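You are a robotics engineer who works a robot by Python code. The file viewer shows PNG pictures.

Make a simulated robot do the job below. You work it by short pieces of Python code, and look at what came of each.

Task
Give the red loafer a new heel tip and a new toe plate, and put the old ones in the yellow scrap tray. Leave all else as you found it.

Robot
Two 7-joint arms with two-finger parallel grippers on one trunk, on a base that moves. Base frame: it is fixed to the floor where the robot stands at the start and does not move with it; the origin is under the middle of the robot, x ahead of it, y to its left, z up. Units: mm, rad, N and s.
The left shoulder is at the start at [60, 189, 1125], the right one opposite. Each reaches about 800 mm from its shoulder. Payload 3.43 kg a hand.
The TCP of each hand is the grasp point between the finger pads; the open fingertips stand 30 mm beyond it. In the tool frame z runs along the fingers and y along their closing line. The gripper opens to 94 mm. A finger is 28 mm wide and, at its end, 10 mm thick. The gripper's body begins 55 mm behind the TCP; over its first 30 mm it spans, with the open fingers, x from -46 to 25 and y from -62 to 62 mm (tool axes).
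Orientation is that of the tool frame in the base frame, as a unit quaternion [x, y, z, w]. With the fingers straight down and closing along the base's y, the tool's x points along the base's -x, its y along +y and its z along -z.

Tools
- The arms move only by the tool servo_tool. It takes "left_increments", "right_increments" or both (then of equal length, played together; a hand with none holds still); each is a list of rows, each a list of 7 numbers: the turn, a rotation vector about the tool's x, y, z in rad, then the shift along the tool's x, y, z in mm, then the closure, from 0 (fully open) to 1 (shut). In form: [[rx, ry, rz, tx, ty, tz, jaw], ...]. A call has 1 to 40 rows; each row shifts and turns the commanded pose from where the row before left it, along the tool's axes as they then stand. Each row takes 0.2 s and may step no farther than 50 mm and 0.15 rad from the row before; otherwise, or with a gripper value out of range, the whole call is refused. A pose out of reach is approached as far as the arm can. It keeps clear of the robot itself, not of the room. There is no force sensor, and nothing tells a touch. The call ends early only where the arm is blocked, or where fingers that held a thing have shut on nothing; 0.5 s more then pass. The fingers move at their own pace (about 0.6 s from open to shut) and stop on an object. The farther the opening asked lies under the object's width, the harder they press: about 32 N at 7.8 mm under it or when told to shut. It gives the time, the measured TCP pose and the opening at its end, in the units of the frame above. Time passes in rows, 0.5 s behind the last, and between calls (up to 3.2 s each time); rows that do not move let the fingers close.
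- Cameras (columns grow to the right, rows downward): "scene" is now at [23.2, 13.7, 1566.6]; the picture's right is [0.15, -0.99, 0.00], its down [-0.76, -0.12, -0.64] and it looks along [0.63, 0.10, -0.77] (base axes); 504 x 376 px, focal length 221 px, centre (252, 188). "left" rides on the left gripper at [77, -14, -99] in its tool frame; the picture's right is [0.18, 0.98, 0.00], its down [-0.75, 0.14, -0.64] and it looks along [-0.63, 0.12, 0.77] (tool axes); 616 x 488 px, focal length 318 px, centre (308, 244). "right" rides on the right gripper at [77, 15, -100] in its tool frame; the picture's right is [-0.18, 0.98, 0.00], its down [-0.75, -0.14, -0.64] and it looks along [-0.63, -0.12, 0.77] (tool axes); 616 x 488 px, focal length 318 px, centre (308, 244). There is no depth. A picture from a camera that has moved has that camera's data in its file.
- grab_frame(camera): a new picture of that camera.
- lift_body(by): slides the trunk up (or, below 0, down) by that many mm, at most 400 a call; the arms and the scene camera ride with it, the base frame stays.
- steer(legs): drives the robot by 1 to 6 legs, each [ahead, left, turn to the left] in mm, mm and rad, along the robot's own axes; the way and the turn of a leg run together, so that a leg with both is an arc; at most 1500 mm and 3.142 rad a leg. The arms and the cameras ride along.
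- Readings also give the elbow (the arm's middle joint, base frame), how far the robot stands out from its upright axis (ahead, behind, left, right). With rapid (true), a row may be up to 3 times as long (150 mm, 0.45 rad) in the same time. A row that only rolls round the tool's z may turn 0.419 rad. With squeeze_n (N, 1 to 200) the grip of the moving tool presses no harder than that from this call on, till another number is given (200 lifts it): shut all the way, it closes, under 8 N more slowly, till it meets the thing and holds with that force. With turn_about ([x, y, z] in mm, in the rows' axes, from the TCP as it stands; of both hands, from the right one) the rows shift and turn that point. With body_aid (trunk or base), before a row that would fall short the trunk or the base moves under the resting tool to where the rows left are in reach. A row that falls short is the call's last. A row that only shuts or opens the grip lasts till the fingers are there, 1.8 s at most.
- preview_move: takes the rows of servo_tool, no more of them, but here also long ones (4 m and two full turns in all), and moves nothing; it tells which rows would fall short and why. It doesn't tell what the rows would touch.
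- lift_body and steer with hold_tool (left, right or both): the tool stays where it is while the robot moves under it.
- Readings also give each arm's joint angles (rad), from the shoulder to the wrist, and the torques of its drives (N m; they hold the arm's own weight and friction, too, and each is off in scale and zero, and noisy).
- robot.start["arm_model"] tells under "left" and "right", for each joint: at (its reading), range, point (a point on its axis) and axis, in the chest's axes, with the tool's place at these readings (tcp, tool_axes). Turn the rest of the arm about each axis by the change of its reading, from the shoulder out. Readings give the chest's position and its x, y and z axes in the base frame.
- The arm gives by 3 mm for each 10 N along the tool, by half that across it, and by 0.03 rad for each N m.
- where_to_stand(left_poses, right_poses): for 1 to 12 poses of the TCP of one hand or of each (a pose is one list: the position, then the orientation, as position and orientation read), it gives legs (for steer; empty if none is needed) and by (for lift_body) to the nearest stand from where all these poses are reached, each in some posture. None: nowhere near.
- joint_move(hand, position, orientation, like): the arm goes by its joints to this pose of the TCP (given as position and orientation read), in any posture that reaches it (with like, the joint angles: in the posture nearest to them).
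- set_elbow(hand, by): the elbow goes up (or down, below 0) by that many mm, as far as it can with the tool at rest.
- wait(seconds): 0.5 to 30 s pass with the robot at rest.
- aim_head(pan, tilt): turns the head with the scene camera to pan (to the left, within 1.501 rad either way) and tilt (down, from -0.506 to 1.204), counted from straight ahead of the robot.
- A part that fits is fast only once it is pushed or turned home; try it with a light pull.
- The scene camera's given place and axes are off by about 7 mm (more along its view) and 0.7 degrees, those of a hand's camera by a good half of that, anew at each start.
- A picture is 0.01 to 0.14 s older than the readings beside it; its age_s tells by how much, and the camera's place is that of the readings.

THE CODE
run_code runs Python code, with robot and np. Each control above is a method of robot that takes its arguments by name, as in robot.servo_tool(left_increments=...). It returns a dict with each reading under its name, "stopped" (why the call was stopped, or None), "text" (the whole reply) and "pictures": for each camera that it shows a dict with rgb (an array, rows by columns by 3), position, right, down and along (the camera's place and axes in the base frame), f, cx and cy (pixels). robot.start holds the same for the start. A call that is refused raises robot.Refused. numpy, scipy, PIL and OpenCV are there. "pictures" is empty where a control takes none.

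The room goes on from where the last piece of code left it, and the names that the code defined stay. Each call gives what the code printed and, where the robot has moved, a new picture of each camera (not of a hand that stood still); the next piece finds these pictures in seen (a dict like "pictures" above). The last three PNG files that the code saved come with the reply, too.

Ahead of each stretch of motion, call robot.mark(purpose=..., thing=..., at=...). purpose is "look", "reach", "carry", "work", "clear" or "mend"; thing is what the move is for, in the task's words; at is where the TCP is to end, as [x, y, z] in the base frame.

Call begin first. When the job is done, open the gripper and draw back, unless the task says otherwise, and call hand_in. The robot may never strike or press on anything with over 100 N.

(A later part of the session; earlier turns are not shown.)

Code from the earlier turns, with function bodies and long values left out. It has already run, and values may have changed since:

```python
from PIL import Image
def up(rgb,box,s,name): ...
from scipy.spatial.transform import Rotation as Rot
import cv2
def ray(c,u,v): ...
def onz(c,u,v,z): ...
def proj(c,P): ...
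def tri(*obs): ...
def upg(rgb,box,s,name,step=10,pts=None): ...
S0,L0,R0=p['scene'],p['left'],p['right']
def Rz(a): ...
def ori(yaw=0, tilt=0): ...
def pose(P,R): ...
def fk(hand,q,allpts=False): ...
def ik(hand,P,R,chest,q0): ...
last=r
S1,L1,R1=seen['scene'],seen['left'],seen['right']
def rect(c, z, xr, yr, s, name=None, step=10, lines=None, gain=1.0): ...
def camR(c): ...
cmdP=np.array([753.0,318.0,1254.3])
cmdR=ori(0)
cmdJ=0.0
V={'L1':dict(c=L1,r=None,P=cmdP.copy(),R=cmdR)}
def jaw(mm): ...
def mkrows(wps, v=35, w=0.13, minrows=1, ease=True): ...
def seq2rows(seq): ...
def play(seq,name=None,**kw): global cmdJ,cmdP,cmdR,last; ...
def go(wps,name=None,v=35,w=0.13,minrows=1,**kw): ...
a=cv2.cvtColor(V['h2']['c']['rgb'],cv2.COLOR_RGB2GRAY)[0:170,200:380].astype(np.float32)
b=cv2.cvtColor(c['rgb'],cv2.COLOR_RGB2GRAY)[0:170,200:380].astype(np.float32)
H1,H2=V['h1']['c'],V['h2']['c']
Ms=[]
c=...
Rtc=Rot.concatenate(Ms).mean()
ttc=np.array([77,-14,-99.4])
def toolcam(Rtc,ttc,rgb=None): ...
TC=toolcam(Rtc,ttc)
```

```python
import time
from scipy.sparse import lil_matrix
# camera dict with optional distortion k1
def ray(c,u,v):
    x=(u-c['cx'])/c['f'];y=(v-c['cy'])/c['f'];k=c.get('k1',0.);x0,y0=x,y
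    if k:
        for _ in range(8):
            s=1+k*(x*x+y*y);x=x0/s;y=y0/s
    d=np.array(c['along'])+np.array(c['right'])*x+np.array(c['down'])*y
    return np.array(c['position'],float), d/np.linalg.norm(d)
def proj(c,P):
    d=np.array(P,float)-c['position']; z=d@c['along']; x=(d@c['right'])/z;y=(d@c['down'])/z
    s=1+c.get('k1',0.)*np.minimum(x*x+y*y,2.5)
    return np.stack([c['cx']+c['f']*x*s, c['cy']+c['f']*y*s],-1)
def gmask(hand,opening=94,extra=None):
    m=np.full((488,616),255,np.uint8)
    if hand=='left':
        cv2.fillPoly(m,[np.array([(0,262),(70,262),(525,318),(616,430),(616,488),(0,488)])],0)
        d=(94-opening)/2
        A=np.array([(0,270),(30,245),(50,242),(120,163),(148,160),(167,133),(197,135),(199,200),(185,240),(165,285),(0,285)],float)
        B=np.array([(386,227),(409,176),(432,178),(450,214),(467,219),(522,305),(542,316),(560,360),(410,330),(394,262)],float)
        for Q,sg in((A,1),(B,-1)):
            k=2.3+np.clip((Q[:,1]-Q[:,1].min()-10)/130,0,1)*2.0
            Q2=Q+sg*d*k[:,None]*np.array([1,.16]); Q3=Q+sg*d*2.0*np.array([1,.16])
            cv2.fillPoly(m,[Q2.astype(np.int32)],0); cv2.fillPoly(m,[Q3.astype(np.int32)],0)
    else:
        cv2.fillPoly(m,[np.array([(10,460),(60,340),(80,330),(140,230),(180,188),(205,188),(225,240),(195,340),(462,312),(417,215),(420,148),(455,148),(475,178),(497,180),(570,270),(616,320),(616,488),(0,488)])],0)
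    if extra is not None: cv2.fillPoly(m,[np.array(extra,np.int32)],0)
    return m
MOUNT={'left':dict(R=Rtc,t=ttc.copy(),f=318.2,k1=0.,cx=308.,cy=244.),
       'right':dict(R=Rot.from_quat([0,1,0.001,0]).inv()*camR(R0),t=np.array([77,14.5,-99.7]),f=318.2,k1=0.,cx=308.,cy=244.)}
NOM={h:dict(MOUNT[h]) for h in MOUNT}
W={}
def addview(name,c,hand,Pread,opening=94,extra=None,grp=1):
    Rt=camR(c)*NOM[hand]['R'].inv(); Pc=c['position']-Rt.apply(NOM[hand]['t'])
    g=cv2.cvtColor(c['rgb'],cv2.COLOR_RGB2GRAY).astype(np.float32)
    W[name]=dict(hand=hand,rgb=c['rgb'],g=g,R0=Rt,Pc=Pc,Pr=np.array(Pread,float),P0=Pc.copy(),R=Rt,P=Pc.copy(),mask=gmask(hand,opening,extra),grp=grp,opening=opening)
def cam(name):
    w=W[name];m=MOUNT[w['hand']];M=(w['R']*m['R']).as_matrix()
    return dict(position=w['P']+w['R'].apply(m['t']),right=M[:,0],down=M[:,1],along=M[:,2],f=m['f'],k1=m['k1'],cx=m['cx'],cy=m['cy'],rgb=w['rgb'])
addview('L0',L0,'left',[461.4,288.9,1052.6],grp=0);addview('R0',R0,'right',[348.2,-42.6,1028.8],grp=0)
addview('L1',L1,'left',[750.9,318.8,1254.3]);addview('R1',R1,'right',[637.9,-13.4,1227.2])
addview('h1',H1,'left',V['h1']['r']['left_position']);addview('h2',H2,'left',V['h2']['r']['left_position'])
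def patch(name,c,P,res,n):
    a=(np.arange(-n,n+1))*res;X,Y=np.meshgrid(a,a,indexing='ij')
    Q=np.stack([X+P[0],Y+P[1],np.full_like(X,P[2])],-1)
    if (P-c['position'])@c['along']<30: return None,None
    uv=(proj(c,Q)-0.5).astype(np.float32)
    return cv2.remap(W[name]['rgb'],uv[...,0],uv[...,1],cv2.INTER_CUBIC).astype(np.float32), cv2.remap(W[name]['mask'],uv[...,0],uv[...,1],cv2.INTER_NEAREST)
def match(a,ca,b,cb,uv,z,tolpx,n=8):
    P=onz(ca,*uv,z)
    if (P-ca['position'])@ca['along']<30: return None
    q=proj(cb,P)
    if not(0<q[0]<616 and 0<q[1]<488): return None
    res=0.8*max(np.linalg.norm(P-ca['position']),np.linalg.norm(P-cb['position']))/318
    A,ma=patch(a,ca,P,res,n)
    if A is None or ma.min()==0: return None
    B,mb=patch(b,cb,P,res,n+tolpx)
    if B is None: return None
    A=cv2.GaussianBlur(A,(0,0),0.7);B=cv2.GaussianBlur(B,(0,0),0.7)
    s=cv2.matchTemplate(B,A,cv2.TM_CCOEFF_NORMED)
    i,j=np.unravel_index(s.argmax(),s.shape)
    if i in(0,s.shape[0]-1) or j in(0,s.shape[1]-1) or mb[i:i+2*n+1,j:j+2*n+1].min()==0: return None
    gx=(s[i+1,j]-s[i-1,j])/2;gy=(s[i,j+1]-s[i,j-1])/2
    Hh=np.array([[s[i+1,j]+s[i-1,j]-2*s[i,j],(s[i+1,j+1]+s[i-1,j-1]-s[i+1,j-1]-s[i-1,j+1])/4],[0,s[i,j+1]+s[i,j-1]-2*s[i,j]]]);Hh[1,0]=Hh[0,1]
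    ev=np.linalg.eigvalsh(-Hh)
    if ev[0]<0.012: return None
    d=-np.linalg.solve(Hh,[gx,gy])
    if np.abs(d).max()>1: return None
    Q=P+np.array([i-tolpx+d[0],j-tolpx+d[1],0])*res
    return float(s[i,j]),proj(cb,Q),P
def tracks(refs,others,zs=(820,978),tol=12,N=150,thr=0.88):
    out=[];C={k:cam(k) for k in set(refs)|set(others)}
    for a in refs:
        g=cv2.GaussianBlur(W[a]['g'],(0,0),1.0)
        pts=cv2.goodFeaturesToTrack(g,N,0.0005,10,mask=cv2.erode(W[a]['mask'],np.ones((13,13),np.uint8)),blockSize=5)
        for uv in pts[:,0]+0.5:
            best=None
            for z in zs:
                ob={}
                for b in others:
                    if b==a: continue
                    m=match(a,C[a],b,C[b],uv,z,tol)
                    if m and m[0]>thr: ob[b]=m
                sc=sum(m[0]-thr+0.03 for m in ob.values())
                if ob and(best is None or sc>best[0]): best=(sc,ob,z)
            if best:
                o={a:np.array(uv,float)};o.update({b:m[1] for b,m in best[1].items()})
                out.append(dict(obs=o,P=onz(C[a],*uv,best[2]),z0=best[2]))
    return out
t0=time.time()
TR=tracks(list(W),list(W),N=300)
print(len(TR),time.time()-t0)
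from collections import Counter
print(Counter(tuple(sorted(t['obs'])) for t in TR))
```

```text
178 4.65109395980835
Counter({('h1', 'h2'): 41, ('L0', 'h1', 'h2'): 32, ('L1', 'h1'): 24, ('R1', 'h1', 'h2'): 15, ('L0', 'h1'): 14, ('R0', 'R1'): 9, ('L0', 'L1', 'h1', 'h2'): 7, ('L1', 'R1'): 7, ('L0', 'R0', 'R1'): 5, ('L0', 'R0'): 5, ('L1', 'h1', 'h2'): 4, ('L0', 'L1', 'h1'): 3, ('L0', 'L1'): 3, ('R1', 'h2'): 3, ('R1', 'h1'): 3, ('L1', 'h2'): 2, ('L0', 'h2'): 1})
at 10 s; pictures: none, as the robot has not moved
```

```python
import scipy.sparse as sp, scipy.sparse.linalg as spl
FT=[((193.3,140),1,-47),((195.5,196),-1,-47),((411.5,180.5),1,47),((390,227),-1,47)]
def ba(TR,st=1.0,sr=0.001,sf=3,sk=0.05,sc=2,alpha=0.0,ftw=0.0,it=15,verbose=True,spx=0.3):
    names=list(W);idx={k:i for i,k in enumerate(names)};nv=len(names);hands=['left','right']
    ov=[];op=[];ouv=[];ow=[]
    for j,t in enumerate(TR):
        for k,uv in t['obs'].items(): ov.append(idx[k]);op.append(j);ouv.append(uv);ow.append(t.get('w',1.0))
    ov=np.array(ov);op=np.array(op);ouv=np.array(ouv,float);ow=np.array(ow);no=len(ov)
    vh=np.array([hands.index(W[k]['hand']) for k in names]);oh=vh[ov]
    g0=np.array([W[k]['grp']==0 for k in names]).astype(float)
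    P0=np.array([W[k]['Pc']*(1-alpha)+alpha*W[k]['Pr'] for k in names]);R0_=Rot.concatenate([W[k]['R0'] for k in names])
    xv=np.zeros((nv,6));xg=np.zeros(6)
    for i,k in enumerate(names): xv[i,:3]=W[k]['P']-P0[i];xv[i,3:]=(W[k]['R']*W[k]['R0'].inv()).as_rotvec()
    xm=np.array([np.r_[MOUNT[h]['t']-NOM[h]['t'],(MOUNT[h]['R']*NOM[h]['R'].inv()).as_rotvec(),MOUNT[h]['f']-318.2,MOUNT[h]['k1'],MOUNT[h]['cx']-308,MOUNT[h]['cy']-244] for h in hands])
    X=np.array([t['P'] for t in TR],float)
    RN=Rot.concatenate([NOM[h]['R'] for h in hands]);tN=np.array([NOM[h]['t'] for h in hands])
    def pj(d,m):
        x=d[:,0]/d[:,2];y=d[:,1]/d[:,2];s=(318.2+m[:,6])*(1+m[:,7]*(x*x+y*y))
        return np.stack([308+m[:,8]+s*x,244+m[:,9]+s*y],1)
    def res(xv,xm,X):
        Rv=(Rot.from_rotvec(xv[:,3:])*R0_).as_matrix();Rm=(Rot.from_rotvec(xm[:,3:6])*RN).as_matrix()
        d=np.einsum('nji,nj->ni',Rv[ov],X[op]-(P0+xv[:,:3])[ov])-(tN+xm[:,:3])[oh]
        return pj(np.einsum('nji,nj->ni',Rm[oh],d),xm[oh])-ouv
    def prior(z):
        xv=z[:nv*6].reshape(nv,6);xm=z[nv*6:nv*6+20].reshape(2,10);xg=z[nv*6+20:]
        dv=xv.copy();dv[:,:3]-=g0[:,None]*(xg[:3]+np.cross([0,0,xg[3]],P0));dv[:,5]-=g0*xg[3]
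        ws=np.array([W[k].get('loose',1.0) for k in names])[:,None]
        r=[(dv/np.array([st]*3+[sr]*3)/ws).ravel(),(xm/np.array([3,3,3,.006,.006,.006,sf,sk,sc,sc])).ravel(),xg/np.array([5,5,1,.004,1,1])]
        Q=np.array([[sx*(13.5+xg[4]),y+np.sign(y)*xg[5]*0.5,30] for uv,sx,y in FT])
        d=(Rot.from_rotvec(xm[0,3:6])*RN[0]).inv().apply(Q-tN[0]-xm[0,:3])
        r.append(ftw*(pj(d,np.repeat(xm[:1],len(Q),0))-np.array([f[0] for f in FT])).ravel())
        return np.concatenate(r)
    nc=nv*6+26;N=nc+3*len(X)
    for k in range(it):
        r=res(xv,xm,X);e=np.linalg.norm(r,axis=1)
        cs=max(0.6,8*0.6**k); w=ow/np.sqrt(1+(e/cs)**2)/spx
        I=[];Jc=[];D=[];rows=np.arange(2*no).reshape(no,2)
        def add(dr,cols): I.append(rows.ravel());Jc.append(np.repeat(cols,2));D.append((dr*w[:,None]).ravel())
        for j in range(6):
            h=1e-3 if j<3 else 1e-6;y=xv.copy();y[:,j]+=h;add((res(y,xm,X)-r)/h,ov*6+j)
        for j in range(10):
            h=1e-6 if j in(3,4,5,7) else 1e-3;y=xm.copy();y[:,j]+=h;add((res(xv,y,X)-r)/h,nv*6+oh*10+j)
        for j in range(3):
            y=X.copy();y[:,j]+=1e-3;add((res(xv,xm,y)-r)/1e-3,nc+op*3+j)
        J=sp.csr_matrix((np.concatenate(D),(np.concatenate(I),np.concatenate(Jc))),shape=(2*no,N))
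        z=np.r_[xv.ravel(),xm.ravel(),xg];rp=prior(z);Jp=np.stack([(prior(z+1e-6*np.eye(nc)[j])-rp)/1e-6 for j in range(nc)],1)
        Hh=(J.T@J)+sp.block_diag([sp.csr_matrix(Jp.T@Jp),sp.eye(3*len(X))*1e-3])
        g=J.T@(r*w[:,None]).ravel();g[:nc]+=Jp.T@rp
        lu=spl.splu(Hh.tocsc());d=-lu.solve(g)
        xv+=d[:nv*6].reshape(nv,6);xm+=d[nv*6:nv*6+20].reshape(2,10);xg+=d[nv*6+20:nc];X+=np.clip(d[nc:],-60,60).reshape(-1,3)
    r=res(xv,xm,X);e=np.linalg.norm(r,axis=1)
    for i,k in enumerate(names): W[k]['P']=P0[i]+xv[i,:3];W[k]['R']=Rot.from_rotvec(xv[i,3:])*W[k]['R0']
    for i,h in enumerate(hands): MOUNT[h]=dict(t=tN[i]+xm[i,:3],R=Rot.from_rotvec(xm[i,3:6])*RN[i],f=318.2+xm[i,6],k1=xm[i,7],cx=308+xm[i,8],cy=244+xm[i,9])
    for j,t in enumerate(TR): t['P']=X[j];t['e']={}
    for o in range(no): TR[op[o]]['e'][names[ov[o]]]=e[o]
    def sd(j): b=np.zeros(N);b[j]=1;return np.sqrt(lu.solve(b)[j])
    if verbose:
        print('median err',np.median(e).round(3),'n>1',(e>1).sum(),'of',no,'prior chi2',(prior(np.r_[xv.ravel(),xm.ravel(),xg])**2).sum().round(1))
        print('mountL',xm[0].round(4),'\n  sd',np.array([sd(nv*6+j) for j in range(10)]).round(4));print('mountR',xm[1].round(4),'g',xg.round(4))
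        for i,k in enumerate(names[-int(verbose) if verbose is not True else 0:]):
            i=idx[k];print(k,'n',(ov==i).sum(),'P',W[k]['P'].round(1),'-Pc',(W[k]['P']-W[k]['Pc']).round(1),'-Pr',(W[k]['P']-W[k]['Pr']).round(1),'-cmd',(W[k]['P']-V[k]['P']).round(1) if k in V else '','dr',(xv[i,3:]*1000).round(1))
        for j,t in enumerate(TR):
            if 'name' in t: print(t['name'],t['P'].round(1),'sdz',sd(nc+3*j+2).round(2),{k:round(float(v),1) for k,v in t['e'].items()})
np.set_printoptions(suppress=True,linewidth=160)
def named(name,P,**obs):
    for t in TR:
        if t.get('name')==name: t['obs'].update({k:np.array(v,float) for k,v in obs.items()});return
    TR.append(dict(name=name,P=np.array(P,float),obs={k:np.array(v,float) for k,v in obs.items()},w=0.6))
named('heelFR',(672,204,985),h1=(255.3,39.5),h2=(218,54.5),R1=(543,69))
named('heelFL',(672,274,985),h1=(311.7,116),h2=(222.8,170))
named('stud',(840,242,984),L1=(232.2,141.8),R1=(533,209.5))
named('boltNL',(620,271,828),L0=(270,219.3),R0=(583.3,267))
named('boltNR',(620,211,828),L0=(221.5,212.7),R1=(485.7,6.8),h2=(292.3,38))
named('boltFR',(720,211,828),R1=(476.3,86.5),h2=(192.2,18))
named('hole',(700,125,822),R1=(411.2,81.5),R0=(458.3,313))
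ba(TR,alpha=0); ba(TR,alpha=1)
```

```text
median err 0.123 n>1 14 of 445 prior chi2 13.4
mountL [-3.9479  2.1726 -1.4886  0.003  -0.0002 -0.0022  1.0989  0.0006 -0.4739  0.0717] 
  sd [1.0372 1.0739 2.0995 0.0021 0.0029 0.0039 0.9384 0.0026 0.4978 0.9276]
mountR [-1.5071 -0.7497  1.7082  0.0011 -0.0023  0.0026  3.8536  0.0072  0.2976 -0.3013] g [ 2.5901 -0.7569 -0.4086  0.0031  0.      0.    ]
L0 n 72 P [ 464.7  289.9 1053.4] -Pc [ 2.2  1.1 -0.6] -Pr [3.3 1.  0.8] -cmd  dr [-0.5 -0.4  3.4]
R0 n 21 P [ 349.7  -43.3 1027.9] -Pc [ 2.3 -0.1 -0.6] -Pr [ 1.5 -0.7 -0.9] -cmd  dr [-0.1  0.1  3.2]
L1 n 51 P [ 754.3  316.9 1253.9] -Pc [-0.2 -0.3  0.2] -Pr [ 3.4 -1.9 -0.4] -cmd [ 1.3 -1.1 -0.4] dr [0.6 0.3 1. ]
R1 n 47 P [ 638.3  -13.9 1227.9] -Pc [ 0.5  0.4 -0. ] -Pr [ 0.4 -0.5  0.7] -cmd  dr [ 0.  -0.2 -0.1]
h1 n 145 P [ 664.6  260.5 1170.3] -Pc [ 0.1 -0.5 -0.3] -Pr [ 2.4 -0.3 -0.2] -cmd [-0.4 -1.5  0.3] dr [-0.5  0.2 -1.3]
h2 n 109 P [ 619.6  237.7 1087.1] -Pc [-0.5  0.5  0.5] -Pr [3.2 0.5 0.6] -cmd [-2.4 -2.3  2.1] dr [0.3 0.  0.1]
heelFR [675.9 208.1 977.7] sdz 2.17 {'h1': 0.3, 'h2': 0.2, 'R1': 0.2}
heelFL [672.2 281.7 976.3] sdz 2.98 {'h1': 0.3, 'h2': 0.2}
stud [850.3 242.4 974.2] sdz 2.4 {'L1': 0.1, 'R1': 0.1}
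boltNL [638.6 275.1 814.6] sdz 2.8 {'L0': 0.3, 'R0': 0.3}
boltNR [638.2 213.3 817.9] sdz 2.33 {'L0': 0.1, 'R1': 0.1, 'h2': 0.1}
boltFR [733.5 214.8 819. ] sdz 4.65 {'R1': 0.3, 'h2': 0.2}
hole [709.7 122.9 814.6] sdz 2.81 {'R1': 0.2, 'R0': 0.2}
median err 0.126 n>1 14 of 445 prior chi2 13.1
mountL [-3.9514  1.4694 -1.8899  0.0028 -0.0009 -0.0042  1.4453  0.0005 -0.5241  0.354 ] 
  sd [1.0382 1.0749 2.1001 0.0021 0.0029 0.0039 0.9386 0.0026 0.4982 0.9288]
mountR [-0.0839 -0.9335  2.1505  0.002  -0.0007  0.0023  4.1817  0.0044  0.505  -0.4787] g [ 0.5894 -0.6571 -0.0796  0.0033  0.      0.    ]
L0 n 72 P [ 461.3  290.3 1052.8] -Pc [-1.2  1.6 -1.2] -Pr [-0.1  1.4  0.2] -cmd  dr [-0.4 -0.4  3.6]
R0 n 21 P [ 348.7  -42.6 1028.3] -Pc [ 1.3  0.6 -0.1] -Pr [ 0.5 -0.  -0.5] -cmd  dr [-0.1  0.2  3.4]
L1 n 51 P [ 751.2  318.  1254.2] -Pc [-3.3  0.9  0.5] -Pr [ 0.3 -0.8 -0.1] -cmd [-1.8  0.  -0.1] dr [0.4 0.1 1. ]
R1 n 47 P [ 638.2  -12.9 1227.3] -Pc [ 0.5  1.3 -0.6] -Pr [0.3 0.5 0.1] -cmd  dr [ 0.  -0.2 -0.1]
h1 n 145 P [ 661.5  260.8 1170.2] -Pc [-3.  -0.2 -0.4] -Pr [-0.7 -0.  -0.3] -cmd [-3.5 -1.2  0.2] dr [-0.5  0.4 -1.1]
h2 n 109 P [ 616.5  237.6 1086.8] -Pc [-3.6  0.3  0.2] -Pr [0.1 0.4 0.3] -cmd [-5.5 -2.4  1.8] dr [ 0.3 -0.1  0. ]
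heelFR [673.5 208.3 976.9] sdz 2.17 {'h1': 0.3, 'h2': 0.2, 'R1': 0.2}
heelFL [669.7 282.1 975.7] sdz 2.98 {'h1': 0.3, 'h2': 0.2}
stud [848.6 242.9 972.2] sdz 2.42 {'L1': 0.2, 'R1': 0.2}
boltNL [635.5 275.5 813.9] sdz 2.78 {'L0': 0.3, 'R0': 0.3}
boltNR [635.6 213.5 816.6] sdz 2.33 {'L0': 0.1, 'R1': 0.1, 'h2': 0.1}
boltFR [731.6 215.4 816.4] sdz 4.7 {'R1': 0.3, 'h2': 0.2}
hole [707.4 122.9 813.4] sdz 2.79 {'R1': 0.1, 'R0': 0.1}
at 10 s; pictures: none, as the robot has not moved
```

```python
ba(TR,alpha=0,sf=0.5,sk=0.001,sc=0.3,ftw=1.0)
def zhist(box,zr):
    return np.array(sorted([t['P'][2] for t in TR if box[0]<t['P'][0]<box[1] and box[2]<t['P'][1]<box[3] and zr[0]<t['P'][2]<zr[1] and max(t['e'].values())<0.6])).round(1)
print('heel',zhist((600,672,208,280),(950,1010)));print('sole',zhist((680,830,200,290),(930,1010)))
rect(cam('h2'),978,(580,700),(190,300),8,'a.png');rect(cam('h1'),978,(580,700),(190,300),8,'b.png')
```

```text
median err 0.118 n>1 14 of 445 prior chi2 24.8
mountL [-3.7747  2.8707  1.1814  0.0018 -0.0008 -0.0059  0.1461 -0.0002 -0.1255 -0.0405] 
  sd [0.6028 0.436  0.9863 0.0017 0.0015 0.0031 0.4203 0.0009 0.2511 0.2794]
mountR [-3.0427 -0.722   7.0188  0.0042 -0.0054  0.0031  0.3703  0.0002 -0.0112 -0.0163] g [ 1.2414 -1.1543 -0.7548  0.0023  0.0147  1.3406]
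L0 n 72 P [ 463.3  288.9 1053.3] -Pc [ 0.7  0.2 -0.8] -Pr [1.9 0.  0.7] -cmd  dr [-0.8 -0.4  2.5]
R0 n 21 P [ 348.6  -43.9 1027. ] -Pc [ 1.2 -0.7 -1.5] -Pr [ 0.4 -1.3 -1.8] -cmd  dr [0.  0.3 2.3]
L1 n 51 P [ 754.1  316.7 1254.1] -Pc [-0.4 -0.5  0.3] -Pr [ 3.2 -2.1 -0.2] -cmd [ 1.1 -1.3 -0.2] dr [0.7 0.4 0.8]
R1 n 47 P [ 638.2  -14.  1227.9] -Pc [ 0.5  0.2 -0. ] -Pr [ 0.3 -0.6  0.7] -cmd  dr [-0.1 -0.5 -0.1]
h1 n 145 P [ 664.7  260.4 1170.4] -Pc [ 0.2 -0.6 -0.2] -Pr [ 2.5 -0.4 -0.1] -cmd [-0.3 -1.6  0.4] dr [-0.4  0.1 -1.4]
h2 n 109 P [ 619.8  238.1 1087.2] -Pc [-0.3  0.8  0.6] -Pr [3.4 0.9 0.7] -cmd [-2.2 -1.9  2.2] dr [0.4 0.3 0.5]
heelFR [675.4 208.5 974.6] sdz 1.79 {'h1': 0.3, 'h2': 0.2, 'R1': 0.1}
heelFL [671.4 282.3 973.6] sdz 2.74 {'h1': 0.3, 'h2': 0.2}
stud [850.2 243.3 971.7] sdz 1.87 {'L1': 0.1, 'R1': 0.1}
boltNL [636.8 275.4 812.7] sdz 2.49 {'L0': 0.3, 'R0': 0.3}
boltNR [637.2 213.4 815.1] sdz 2.03 {'L0': 0.1, 'R1': 0.3, 'h2': 0.2}
boltFR [733.  215.3 816.1] sdz 4.1 {'R1': 0.3, 'h2': 0.2}
hole [709.1 122.8 812.3] sdz 2.44 {'R1': 0.1, 'R0': 0.1}
heel [973.3 973.3 973.6 973.7 973.8 973.8 973.9 974.  974.  974.  974.1 974.2 974.2 974.3 974.3 974.3 974.4 974.4 974.4 974.4 974.4 974.4 974.4 974.5 974.5 974.5
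 974.5 974.5 974.5 974.5 974.6 974.6 974.6 974.6 974.7 974.7 974.7 974.7 974.7 974.9]
sole [970.1 970.2 970.3 970.5]
at 10 s; pictures: a.png, b.png
```

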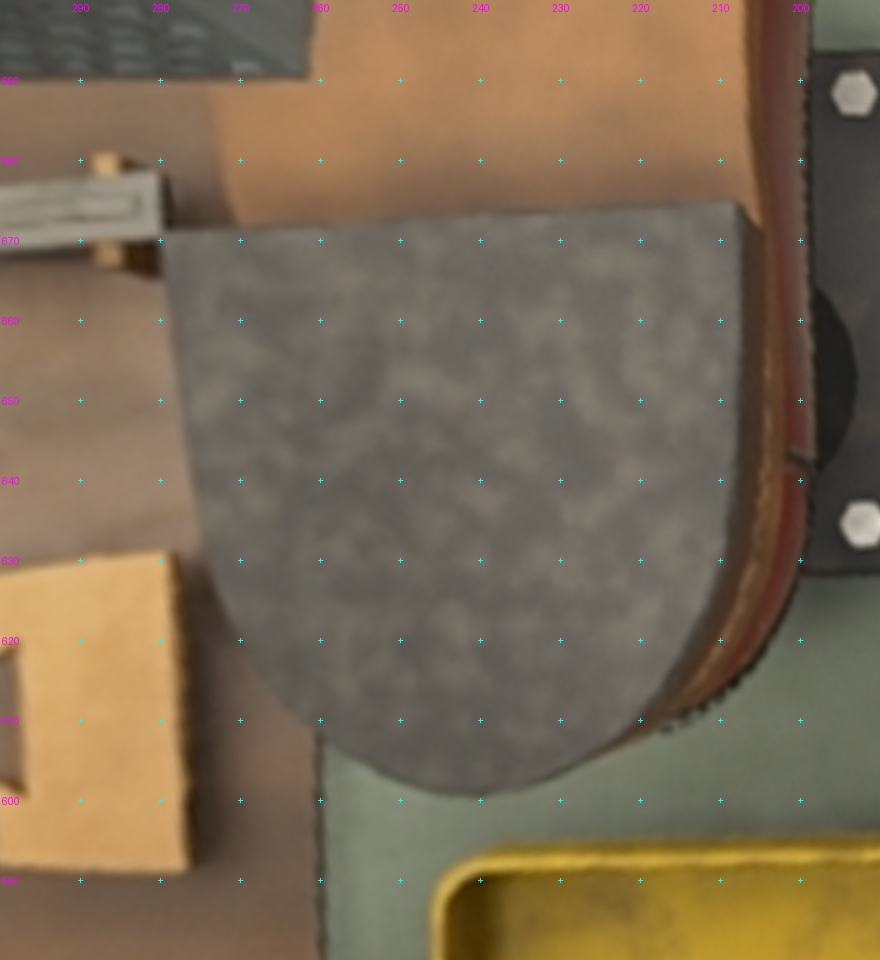

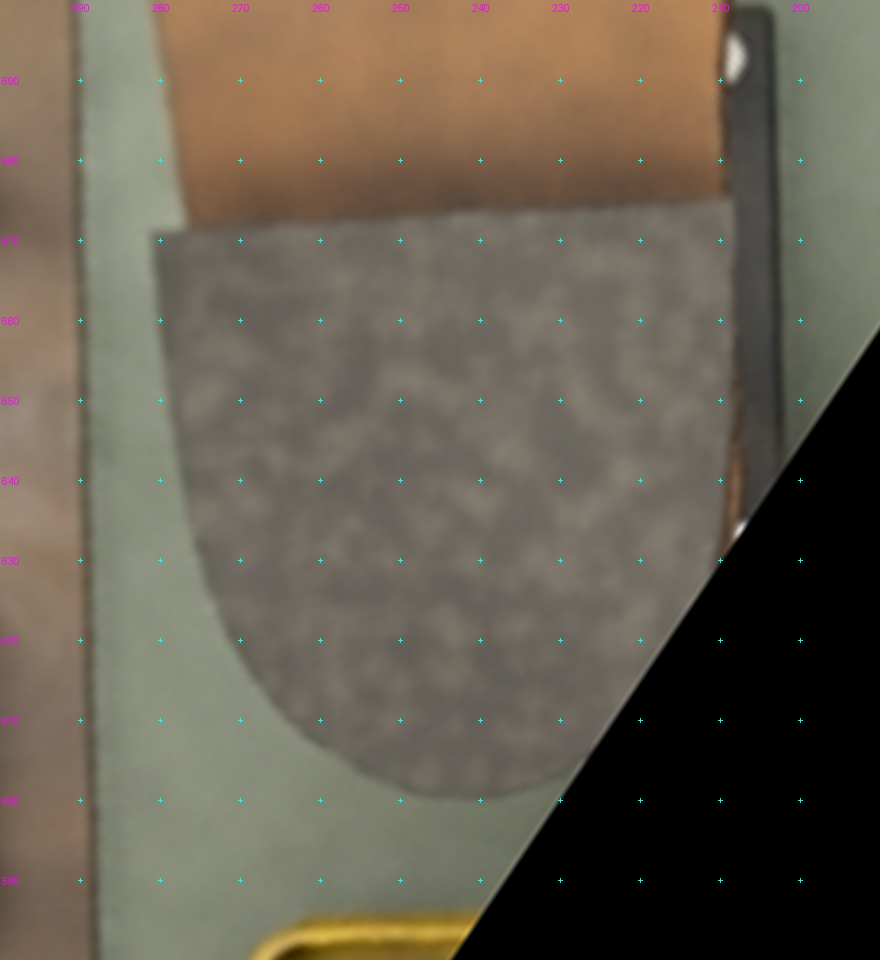

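```python
def reg(name,others,zs=(808,974),extra=None,N=200,tol=8,thr=0.88,run=True,**kw):
    v=V[name]; addview(name,v['c'],'left',v['r']['left_position'],v['r']['left_opening'],extra)
    new=tracks([name],others,zs=zs,tol=tol,N=N,thr=thr); TR.extend(new); print('new tracks',len(new))
    if run: BA(**kw)
def BA(**kw):
    a=dict(alpha=0,sf=0.5,sk=0.001,sc=0.3,ftw=1.0,it=10);a.update(kw);ba(TR,**a)
off=W['h2']['P']-V['h2']['P']
robot.mark(purpose="reach",thing="old heel tip",at=[636.5,243.4,1000])
go([(np.array((636.5,243.4,1019))-off,ori(93.1),jaw(84))],'h3',v=25)
reg('h3',['h1','h2','L0','R1'])
upg(V['h3']['c']['rgb'],(160,80,440,290),4,'a.png',20)
```

```text
h3 t 11.4 stop None cmd [ 638.7  245.3 1016.8] meas [633.7, 247.5, 1015.7] rot err [-0.0015  0.0042  0.0011] open 83.6 
   q [0.098, 0.489, 0.705, 1.888, -0.016, 0.063, 1.545] tq [-0.08, -11.76, -9.88, -0.88, -0.23, -0.22, 0.07] cam [ 655.1  169.4 1114.9]
new tracks 22
median err 0.12 n>1 16 of 501 prior chi2 27.9
mountL [-3.8646  2.9509  1.2087  0.0022 -0.0006 -0.0058 -0.0478 -0.0001 -0.1045  0.0069] 
  sd [0.5738 0.423  0.9385 0.0016 0.0014 0.003  0.4105 0.0009 0.2481 0.2774]
mountR [-2.9426 -0.933   6.8247  0.0048 -0.0052  0.0029  0.3616  0.0002 -0.0096 -0.0221] g [ 1.112  -1.6778 -0.8083  0.0028  0.0117  1.3447]
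L0 n 76 P [ 463.   288.6 1053.2] -Pc [ 0.5 -0.1 -0.8] -Pr [ 1.6 -0.3  0.6] -cmd  dr [-0.9 -0.5  3. ]
R0 n 21 P [ 348.5  -44.2 1026.9] -Pc [ 1.1 -1.  -1.6] -Pr [ 0.3 -1.6 -1.9] -cmd  dr [0.  0.3 2.8]
L1 n 51 P [ 754.1  316.6 1254.1] -Pc [-0.4 -0.6  0.4] -Pr [ 3.2 -2.2 -0.2] -cmd [ 1.1 -1.4 -0.2] dr [0.7 0.3 0.8]
R1 n 47 P [ 638.1  -14.  1227.9] -Pc [0.4 0.2 0. ] -Pr [ 0.2 -0.6  0.7] -cmd  dr [-0.2 -0.4 -0.1]
h1 n 154 P [ 664.5  260.3 1170.4] -Pc [ 0.  -0.7 -0.2] -Pr [ 2.3 -0.5 -0.1] -cmd [-0.5 -1.7  0.4] dr [-0.5  0.3 -1.1]
h2 n 130 P [ 619.6  237.8 1087.1] -Pc [-0.5  0.6  0.5] -Pr [3.2 0.6 0.6] -cmd [-2.4 -2.2  2.1] dr [0.3 0.9 1.1]
h3 n 22 P [ 636.7  246.1 1015.8] -Pc [0.3 0.5 0.2] -Pr [ 3.  -1.4  0.1] -cmd [-2.   0.8 -0.9] dr [ 0.1 -0.6 -1.1]
heelFR [675.3 208.2 974.4] sdz 1.72 {'h1': 0.3, 'h2': 0.2, 'R1': 0.1}
heelFL [671.3 282.1 973.4] sdz 2.69 {'h1': 0.3, 'h2': 0.2}
stud [850.1 243.  971.6] sdz 1.79 {'L1': 0.1, 'R1': 0.1}
boltNL [636.6 275.  812.4] sdz 2.4 {'L0': 0.3, 'R0': 0.3}
boltNR [637.1 213.  814.9] sdz 1.9 {'L0': 0.1, 'R1': 0.3, 'h2': 0.2}
boltFR [733.  215.1 815.6] sdz 4.0 {'R1': 0.3, 'h2': 0.2}
hole [709.  122.3 812. ] sdz 2.34 {'R1': 0.1, 'R0': 0.1}
at 11 s; pictures: scene, left, a.png
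```

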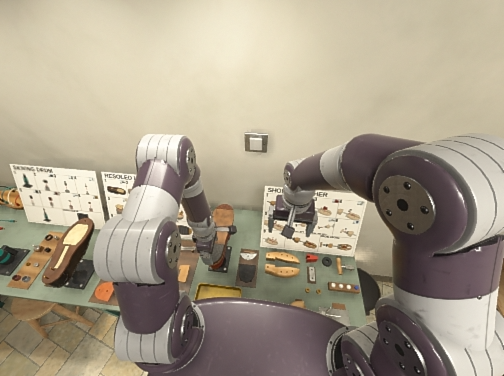

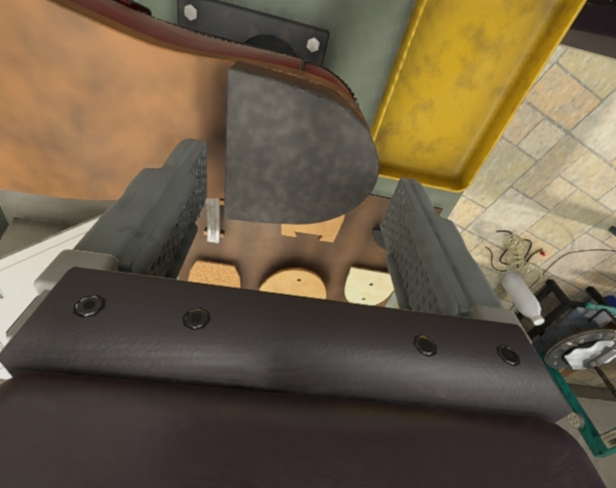

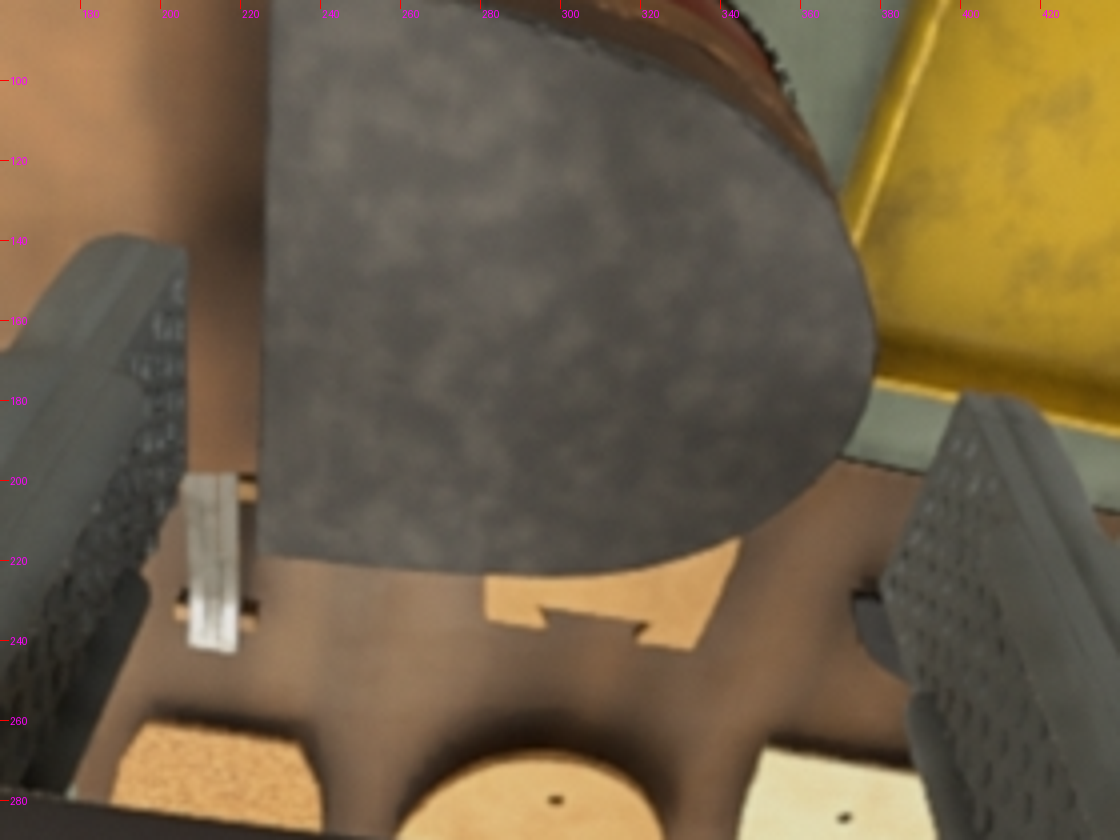

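```python
c=V['h3']['c']; print(c['age_s'])
def bright(rgb,g): return np.clip(255*(rgb/255.*g)**0.8,0,255).astype(np.uint8)
upg(bright(c['rgb'],1.6),(210,45,330,115),10,'a.png')
upg(bright(R1['rgb'],1.6),(515,30,575,80),16,'b.png',5)
def tcam(name):
    m=MOUNT['left'];t=toolcam(m['R'],m['t'],V[name]['c']['rgb']);t.update(f=m['f'],k1=m['k1'],cx=m['cx'],cy=m['cy']);return t
def trect(name,z,xr=(-50,50),yr=(-55,55),s=9,fn='c.png',gain=1.3,lines=None): return rect(tcam(name),z,xr,yr,s,fn,gain=gain,lines=lines)
trect('h3',41.5)
for q in [(206.5,142.3),(206.5,199),(400.5,178.3),(380.2,225.3)]: print(onz(tcam('h3'),*q,30).round(1))
for q in [(193.3,140),(195.5,196),(411.5,180.5),(390,227)]: print(onz(tcam('h3'),*q,30).round(1))
```

```text
0.026
[ 13.7 -42.5  30. ]
[-14.3 -42.8  30. ]
[13.3 42.7 30. ]
[-13.4  42.5  30. ]
[ 13.7 -47.8  30. ]
[-13.6 -47.8  30. ]
[13.2 47.9 30. ]
[-13.5  47.6  30. ]
at 11 s; pictures: a.png, b.png, c.png
```

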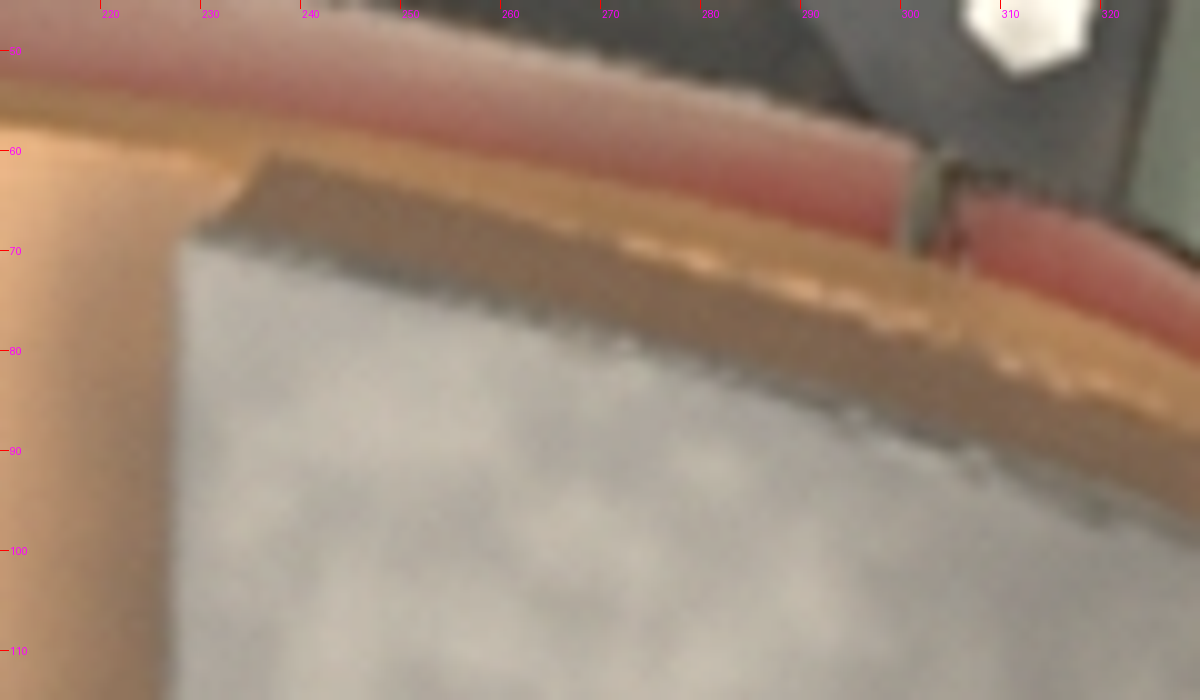

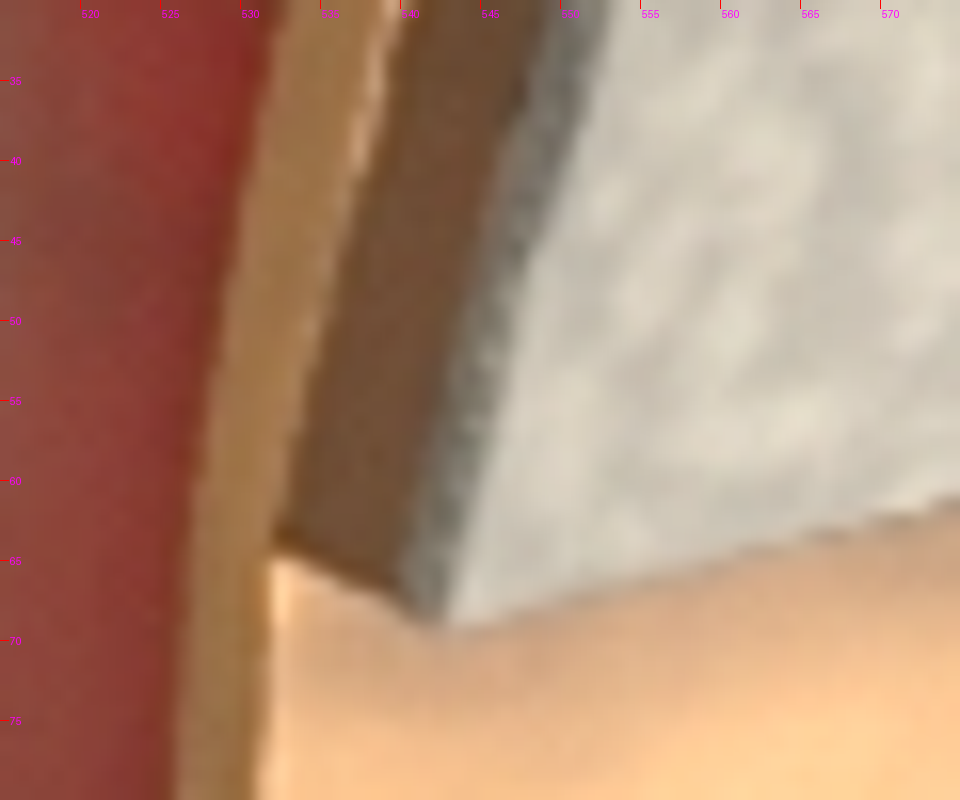

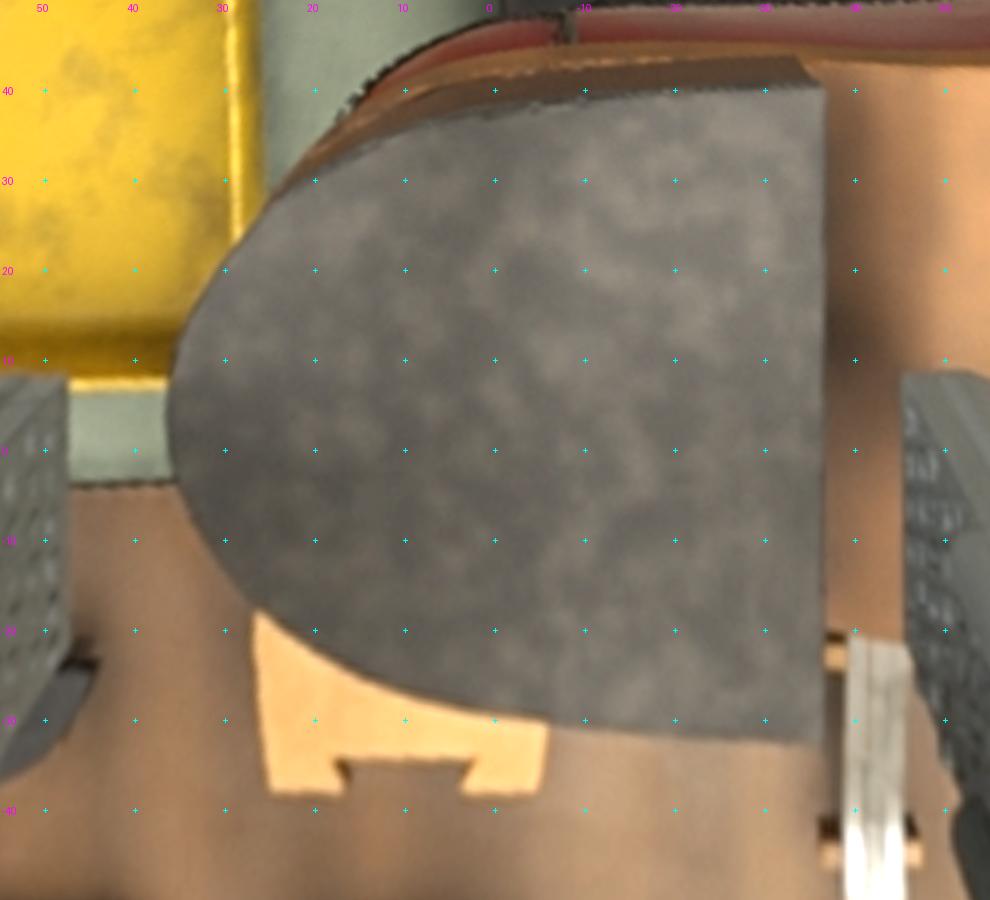

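```python
P=[t for t in TR if t.get('name')=='heelFR'][0]['P']
print([(d,proj(cam('R1'),P-[0,0,d]).round(1)) for d in (0,4,5,6,18,20,22)])
named('heelFR',None,h3=(227.8,68.8));named('heelFL',None,h3=(224.6,218.8))
FT+= [((206.5,142.3),1,-41.8),((400.5,178.3),1,41.8),((380.2,225.3),-1,41.8)]
go([(cmdP+cmdR.apply([3.5,0,15.5]),None,jaw(80))],'h4',v=8)
reg('h4',['h1','h2','h3'],verbose=3)
print('heel',np.median(zhist((600,672,208,280),(950,1010))))
trect('h4',W['h4']['P'][2]-np.median(zhist((600,672,208,280),(950,1010))))
```

```text
[(0, array([542.9,  69. ])), (4, array([540.7,  68.1])), (5, array([540.1,  67.9])), (6, array([539.5,  67.7])), (18, array([533.,  65.])), (20, array([532. ,  64.6])), (22, array([530.9,  64.2]))]
h4 t 12.3 stop None cmd [ 638.9  241.8 1001.3] meas [633.1, 241.4, 1001.4] rot err [0.0014 0.0015 0.0025] open 79.6 
   q [0.08, 0.499, 0.771, 1.829, -0.01, 0.042, 1.559] tq [-0.06, -12.29, -10.0, -0.4, -0.05, -0.02, 0.06] cam [ 656.4  164.9 1100.5]
new tracks 35
median err 0.125 n>1 28 of 589 prior chi2 35.3
mountL [-3.8961  2.98    1.3703  0.0024 -0.0011 -0.0061 -0.0366 -0.     -0.1067  0.0172] 
  sd [0.5466 0.3742 0.8955 0.0015 0.0014 0.0028 0.4086 0.0009 0.2468 0.2768]
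mountR [-3.1879 -1.1086  7.1432  0.0046 -0.0056  0.0025  0.3735  0.0002 -0.011  -0.0264] g [ 1.1183 -1.5315 -0.9345  0.0028 -0.0086  1.3066]
h2 n 149 P [ 620.1  237.9 1086.7] -Pc [0.  0.7 0.1] -Pr [3.7 0.7 0.2] -cmd [-1.9 -2.1  1.7] dr [0.1 0.6 1.3]
h3 n 53 P [ 637.4  246.1 1015.9] -Pc [1.  0.5 0.3] -Pr [ 3.7 -1.4  0.2] -cmd [-1.3  0.8 -0.8] dr [-0.6 -0.9 -0.8]
h4 n 35 P [ 636.5  240.4 1001.6] -Pc [-1.7 -0.6  0.5] -Pr [ 3.4 -1.   0.2] -cmd [-2.5 -1.4  0.4] dr [ 1.   0.5 -0.5]
heelFR [676.1 208.5 973.4] sdz 1.71 {'h1': 0.1, 'h2': 0.5, 'R1': 0.4, 'h3': 0.9}
heelFL [671.9 282.6 972.3] sdz 1.64 {'h1': 0.4, 'h2': 0.2, 'h3': 0.0}
stud [850.8 243.3 971.2] sdz 1.74 {'L1': 0.1, 'R1': 0.1}
boltNL [637.  275.3 811.9] sdz 2.35 {'L0': 0.3, 'R0': 0.3}
boltNR [637.6 213.3 814.2] sdz 1.83 {'L0': 0.2, 'R1': 0.2, 'h2': 0.2}
boltFR [733.8 215.5 814.5] sdz 3.92 {'R1': 0.3, 'h2': 0.2}
hole [709.6 122.5 811.6] sdz 2.28 {'R1': 0.0, 'R0': 0.0}
heel 973.5
at 12 s; pictures: scene, left, c.png
```

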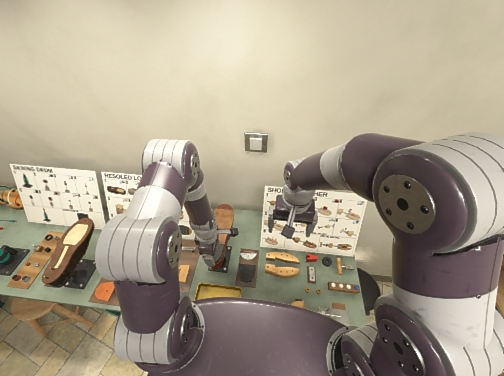

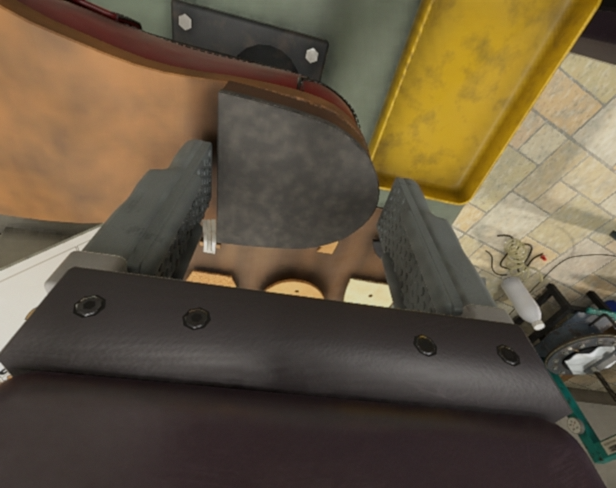

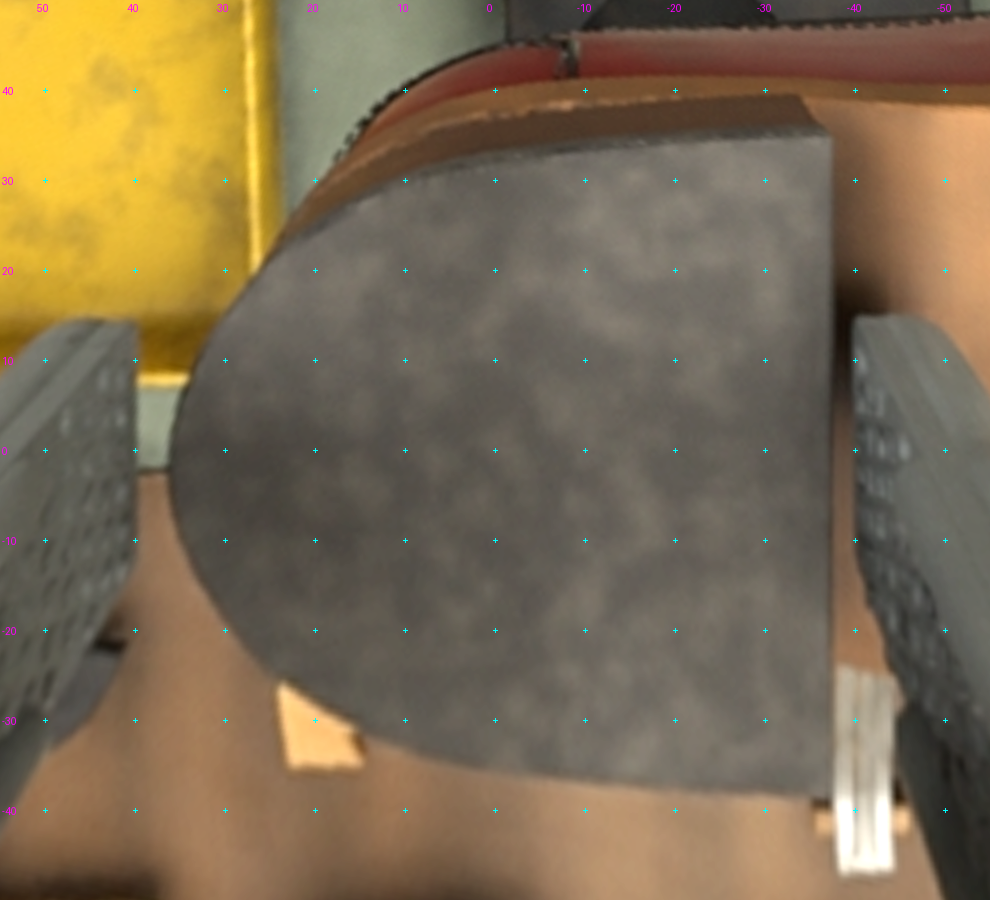

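```python
P=cmdP+cmdR.apply([-0.5,-0.7,2.6])
play([(P,cmdR,cmdJ),(P,cmdR,cmdJ),(P,cmdR,jaw(62)),(P,cmdR,jaw(62))],'h5')
reg('h5',['h2','h3','h4'],verbose=3)
zh=np.median(zhist((600,672,208,280),(950,1010)));print('heel',zh,W['h5']['P'][2]-zh)
trect('h5',W['h5']['P'][2]-zh)
upg(bright(V['h5']['c']['rgb'],1.6),(180,120,420,260),5,'a.png')
```

```text
h5 t 13.4 stop None cmd [639.6 242.4 998.7] meas [635.1, 241.0, 1000.3] rot err [-0.0002  0.0057  0.0053] open 73.9 
   q [0.08, 0.511, 0.768, 1.819, 0.003, 0.051, 1.546] tq [-0.79, -13.1, -11.37, -2.3, -0.11, -0.99, 0.05] cam [ 657.9  165.2 1099.2]
new tracks 127
median err 0.12 n>1 45 of 877 prior chi2 42.2
mountL [-3.8034  3.031   1.3681  0.0028 -0.0017 -0.0061 -0.0149 -0.     -0.1115  0.0169] 
  sd [0.5292 0.3635 0.8619 0.0015 0.0014 0.0027 0.4066 0.0009 0.2459 0.2766]
mountR [-3.1839 -1.1394  7.2504  0.0047 -0.0061  0.0025  0.3694  0.0002 -0.0132 -0.0296] g [ 1.208  -1.4955 -1.039   0.0028 -0.0042  1.3223]
h3 n 77 P [ 637.9  246.1 1015.8] -Pc [1.5 0.5 0.2] -Pr [ 4.2 -1.4  0.1] -cmd [-0.9  0.8 -1. ] dr [-1.4 -0.3 -0.8]
h4 n 156 P [ 636.8  240.5 1001.5] -Pc [-1.4 -0.5  0.4] -Pr [ 3.7 -0.9  0.1] -cmd [-2.1 -1.4  0.3] dr [ 0.4  0.5 -0.7]
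h5 n 127 P [ 637.6  240.7 1000.6] -Pc [-1.2 -0.4  0.9] -Pr [ 2.5 -0.3  0.3] -cmd [-2.  -1.7  2. ] dr [ 1.8 -0.2  0. ]
heelFR [676.3 208.5 973.3] sdz 1.7 {'h1': 0.1, 'h2': 0.6, 'R1': 0.4, 'h3': 1.3}
heelFL [672.2 282.6 972.1] sdz 1.55 {'h1': 0.2, 'h2': 0.4, 'h3': 0.1}
stud [851.1 243.3 971.1] sdz 1.72 {'L1': 0.1, 'R1': 0.1}
boltNL [637.3 275.3 811.8] sdz 2.32 {'L0': 0.3, 'R0': 0.3}
boltNR [638.  213.3 814. ] sdz 1.79 {'L0': 0.2, 'R1': 0.2, 'h2': 0.2}
boltFR [734.2 215.6 814.2] sdz 3.9 {'R1': 0.3, 'h2': 0.2}
hole [709.9 122.5 811.5] sdz 2.26 {'R1': 0.0, 'R0': 0.0}
heel 973.3499999999999 27.292008782218318
at 13 s; pictures: scene, left, c.png, a.png
```

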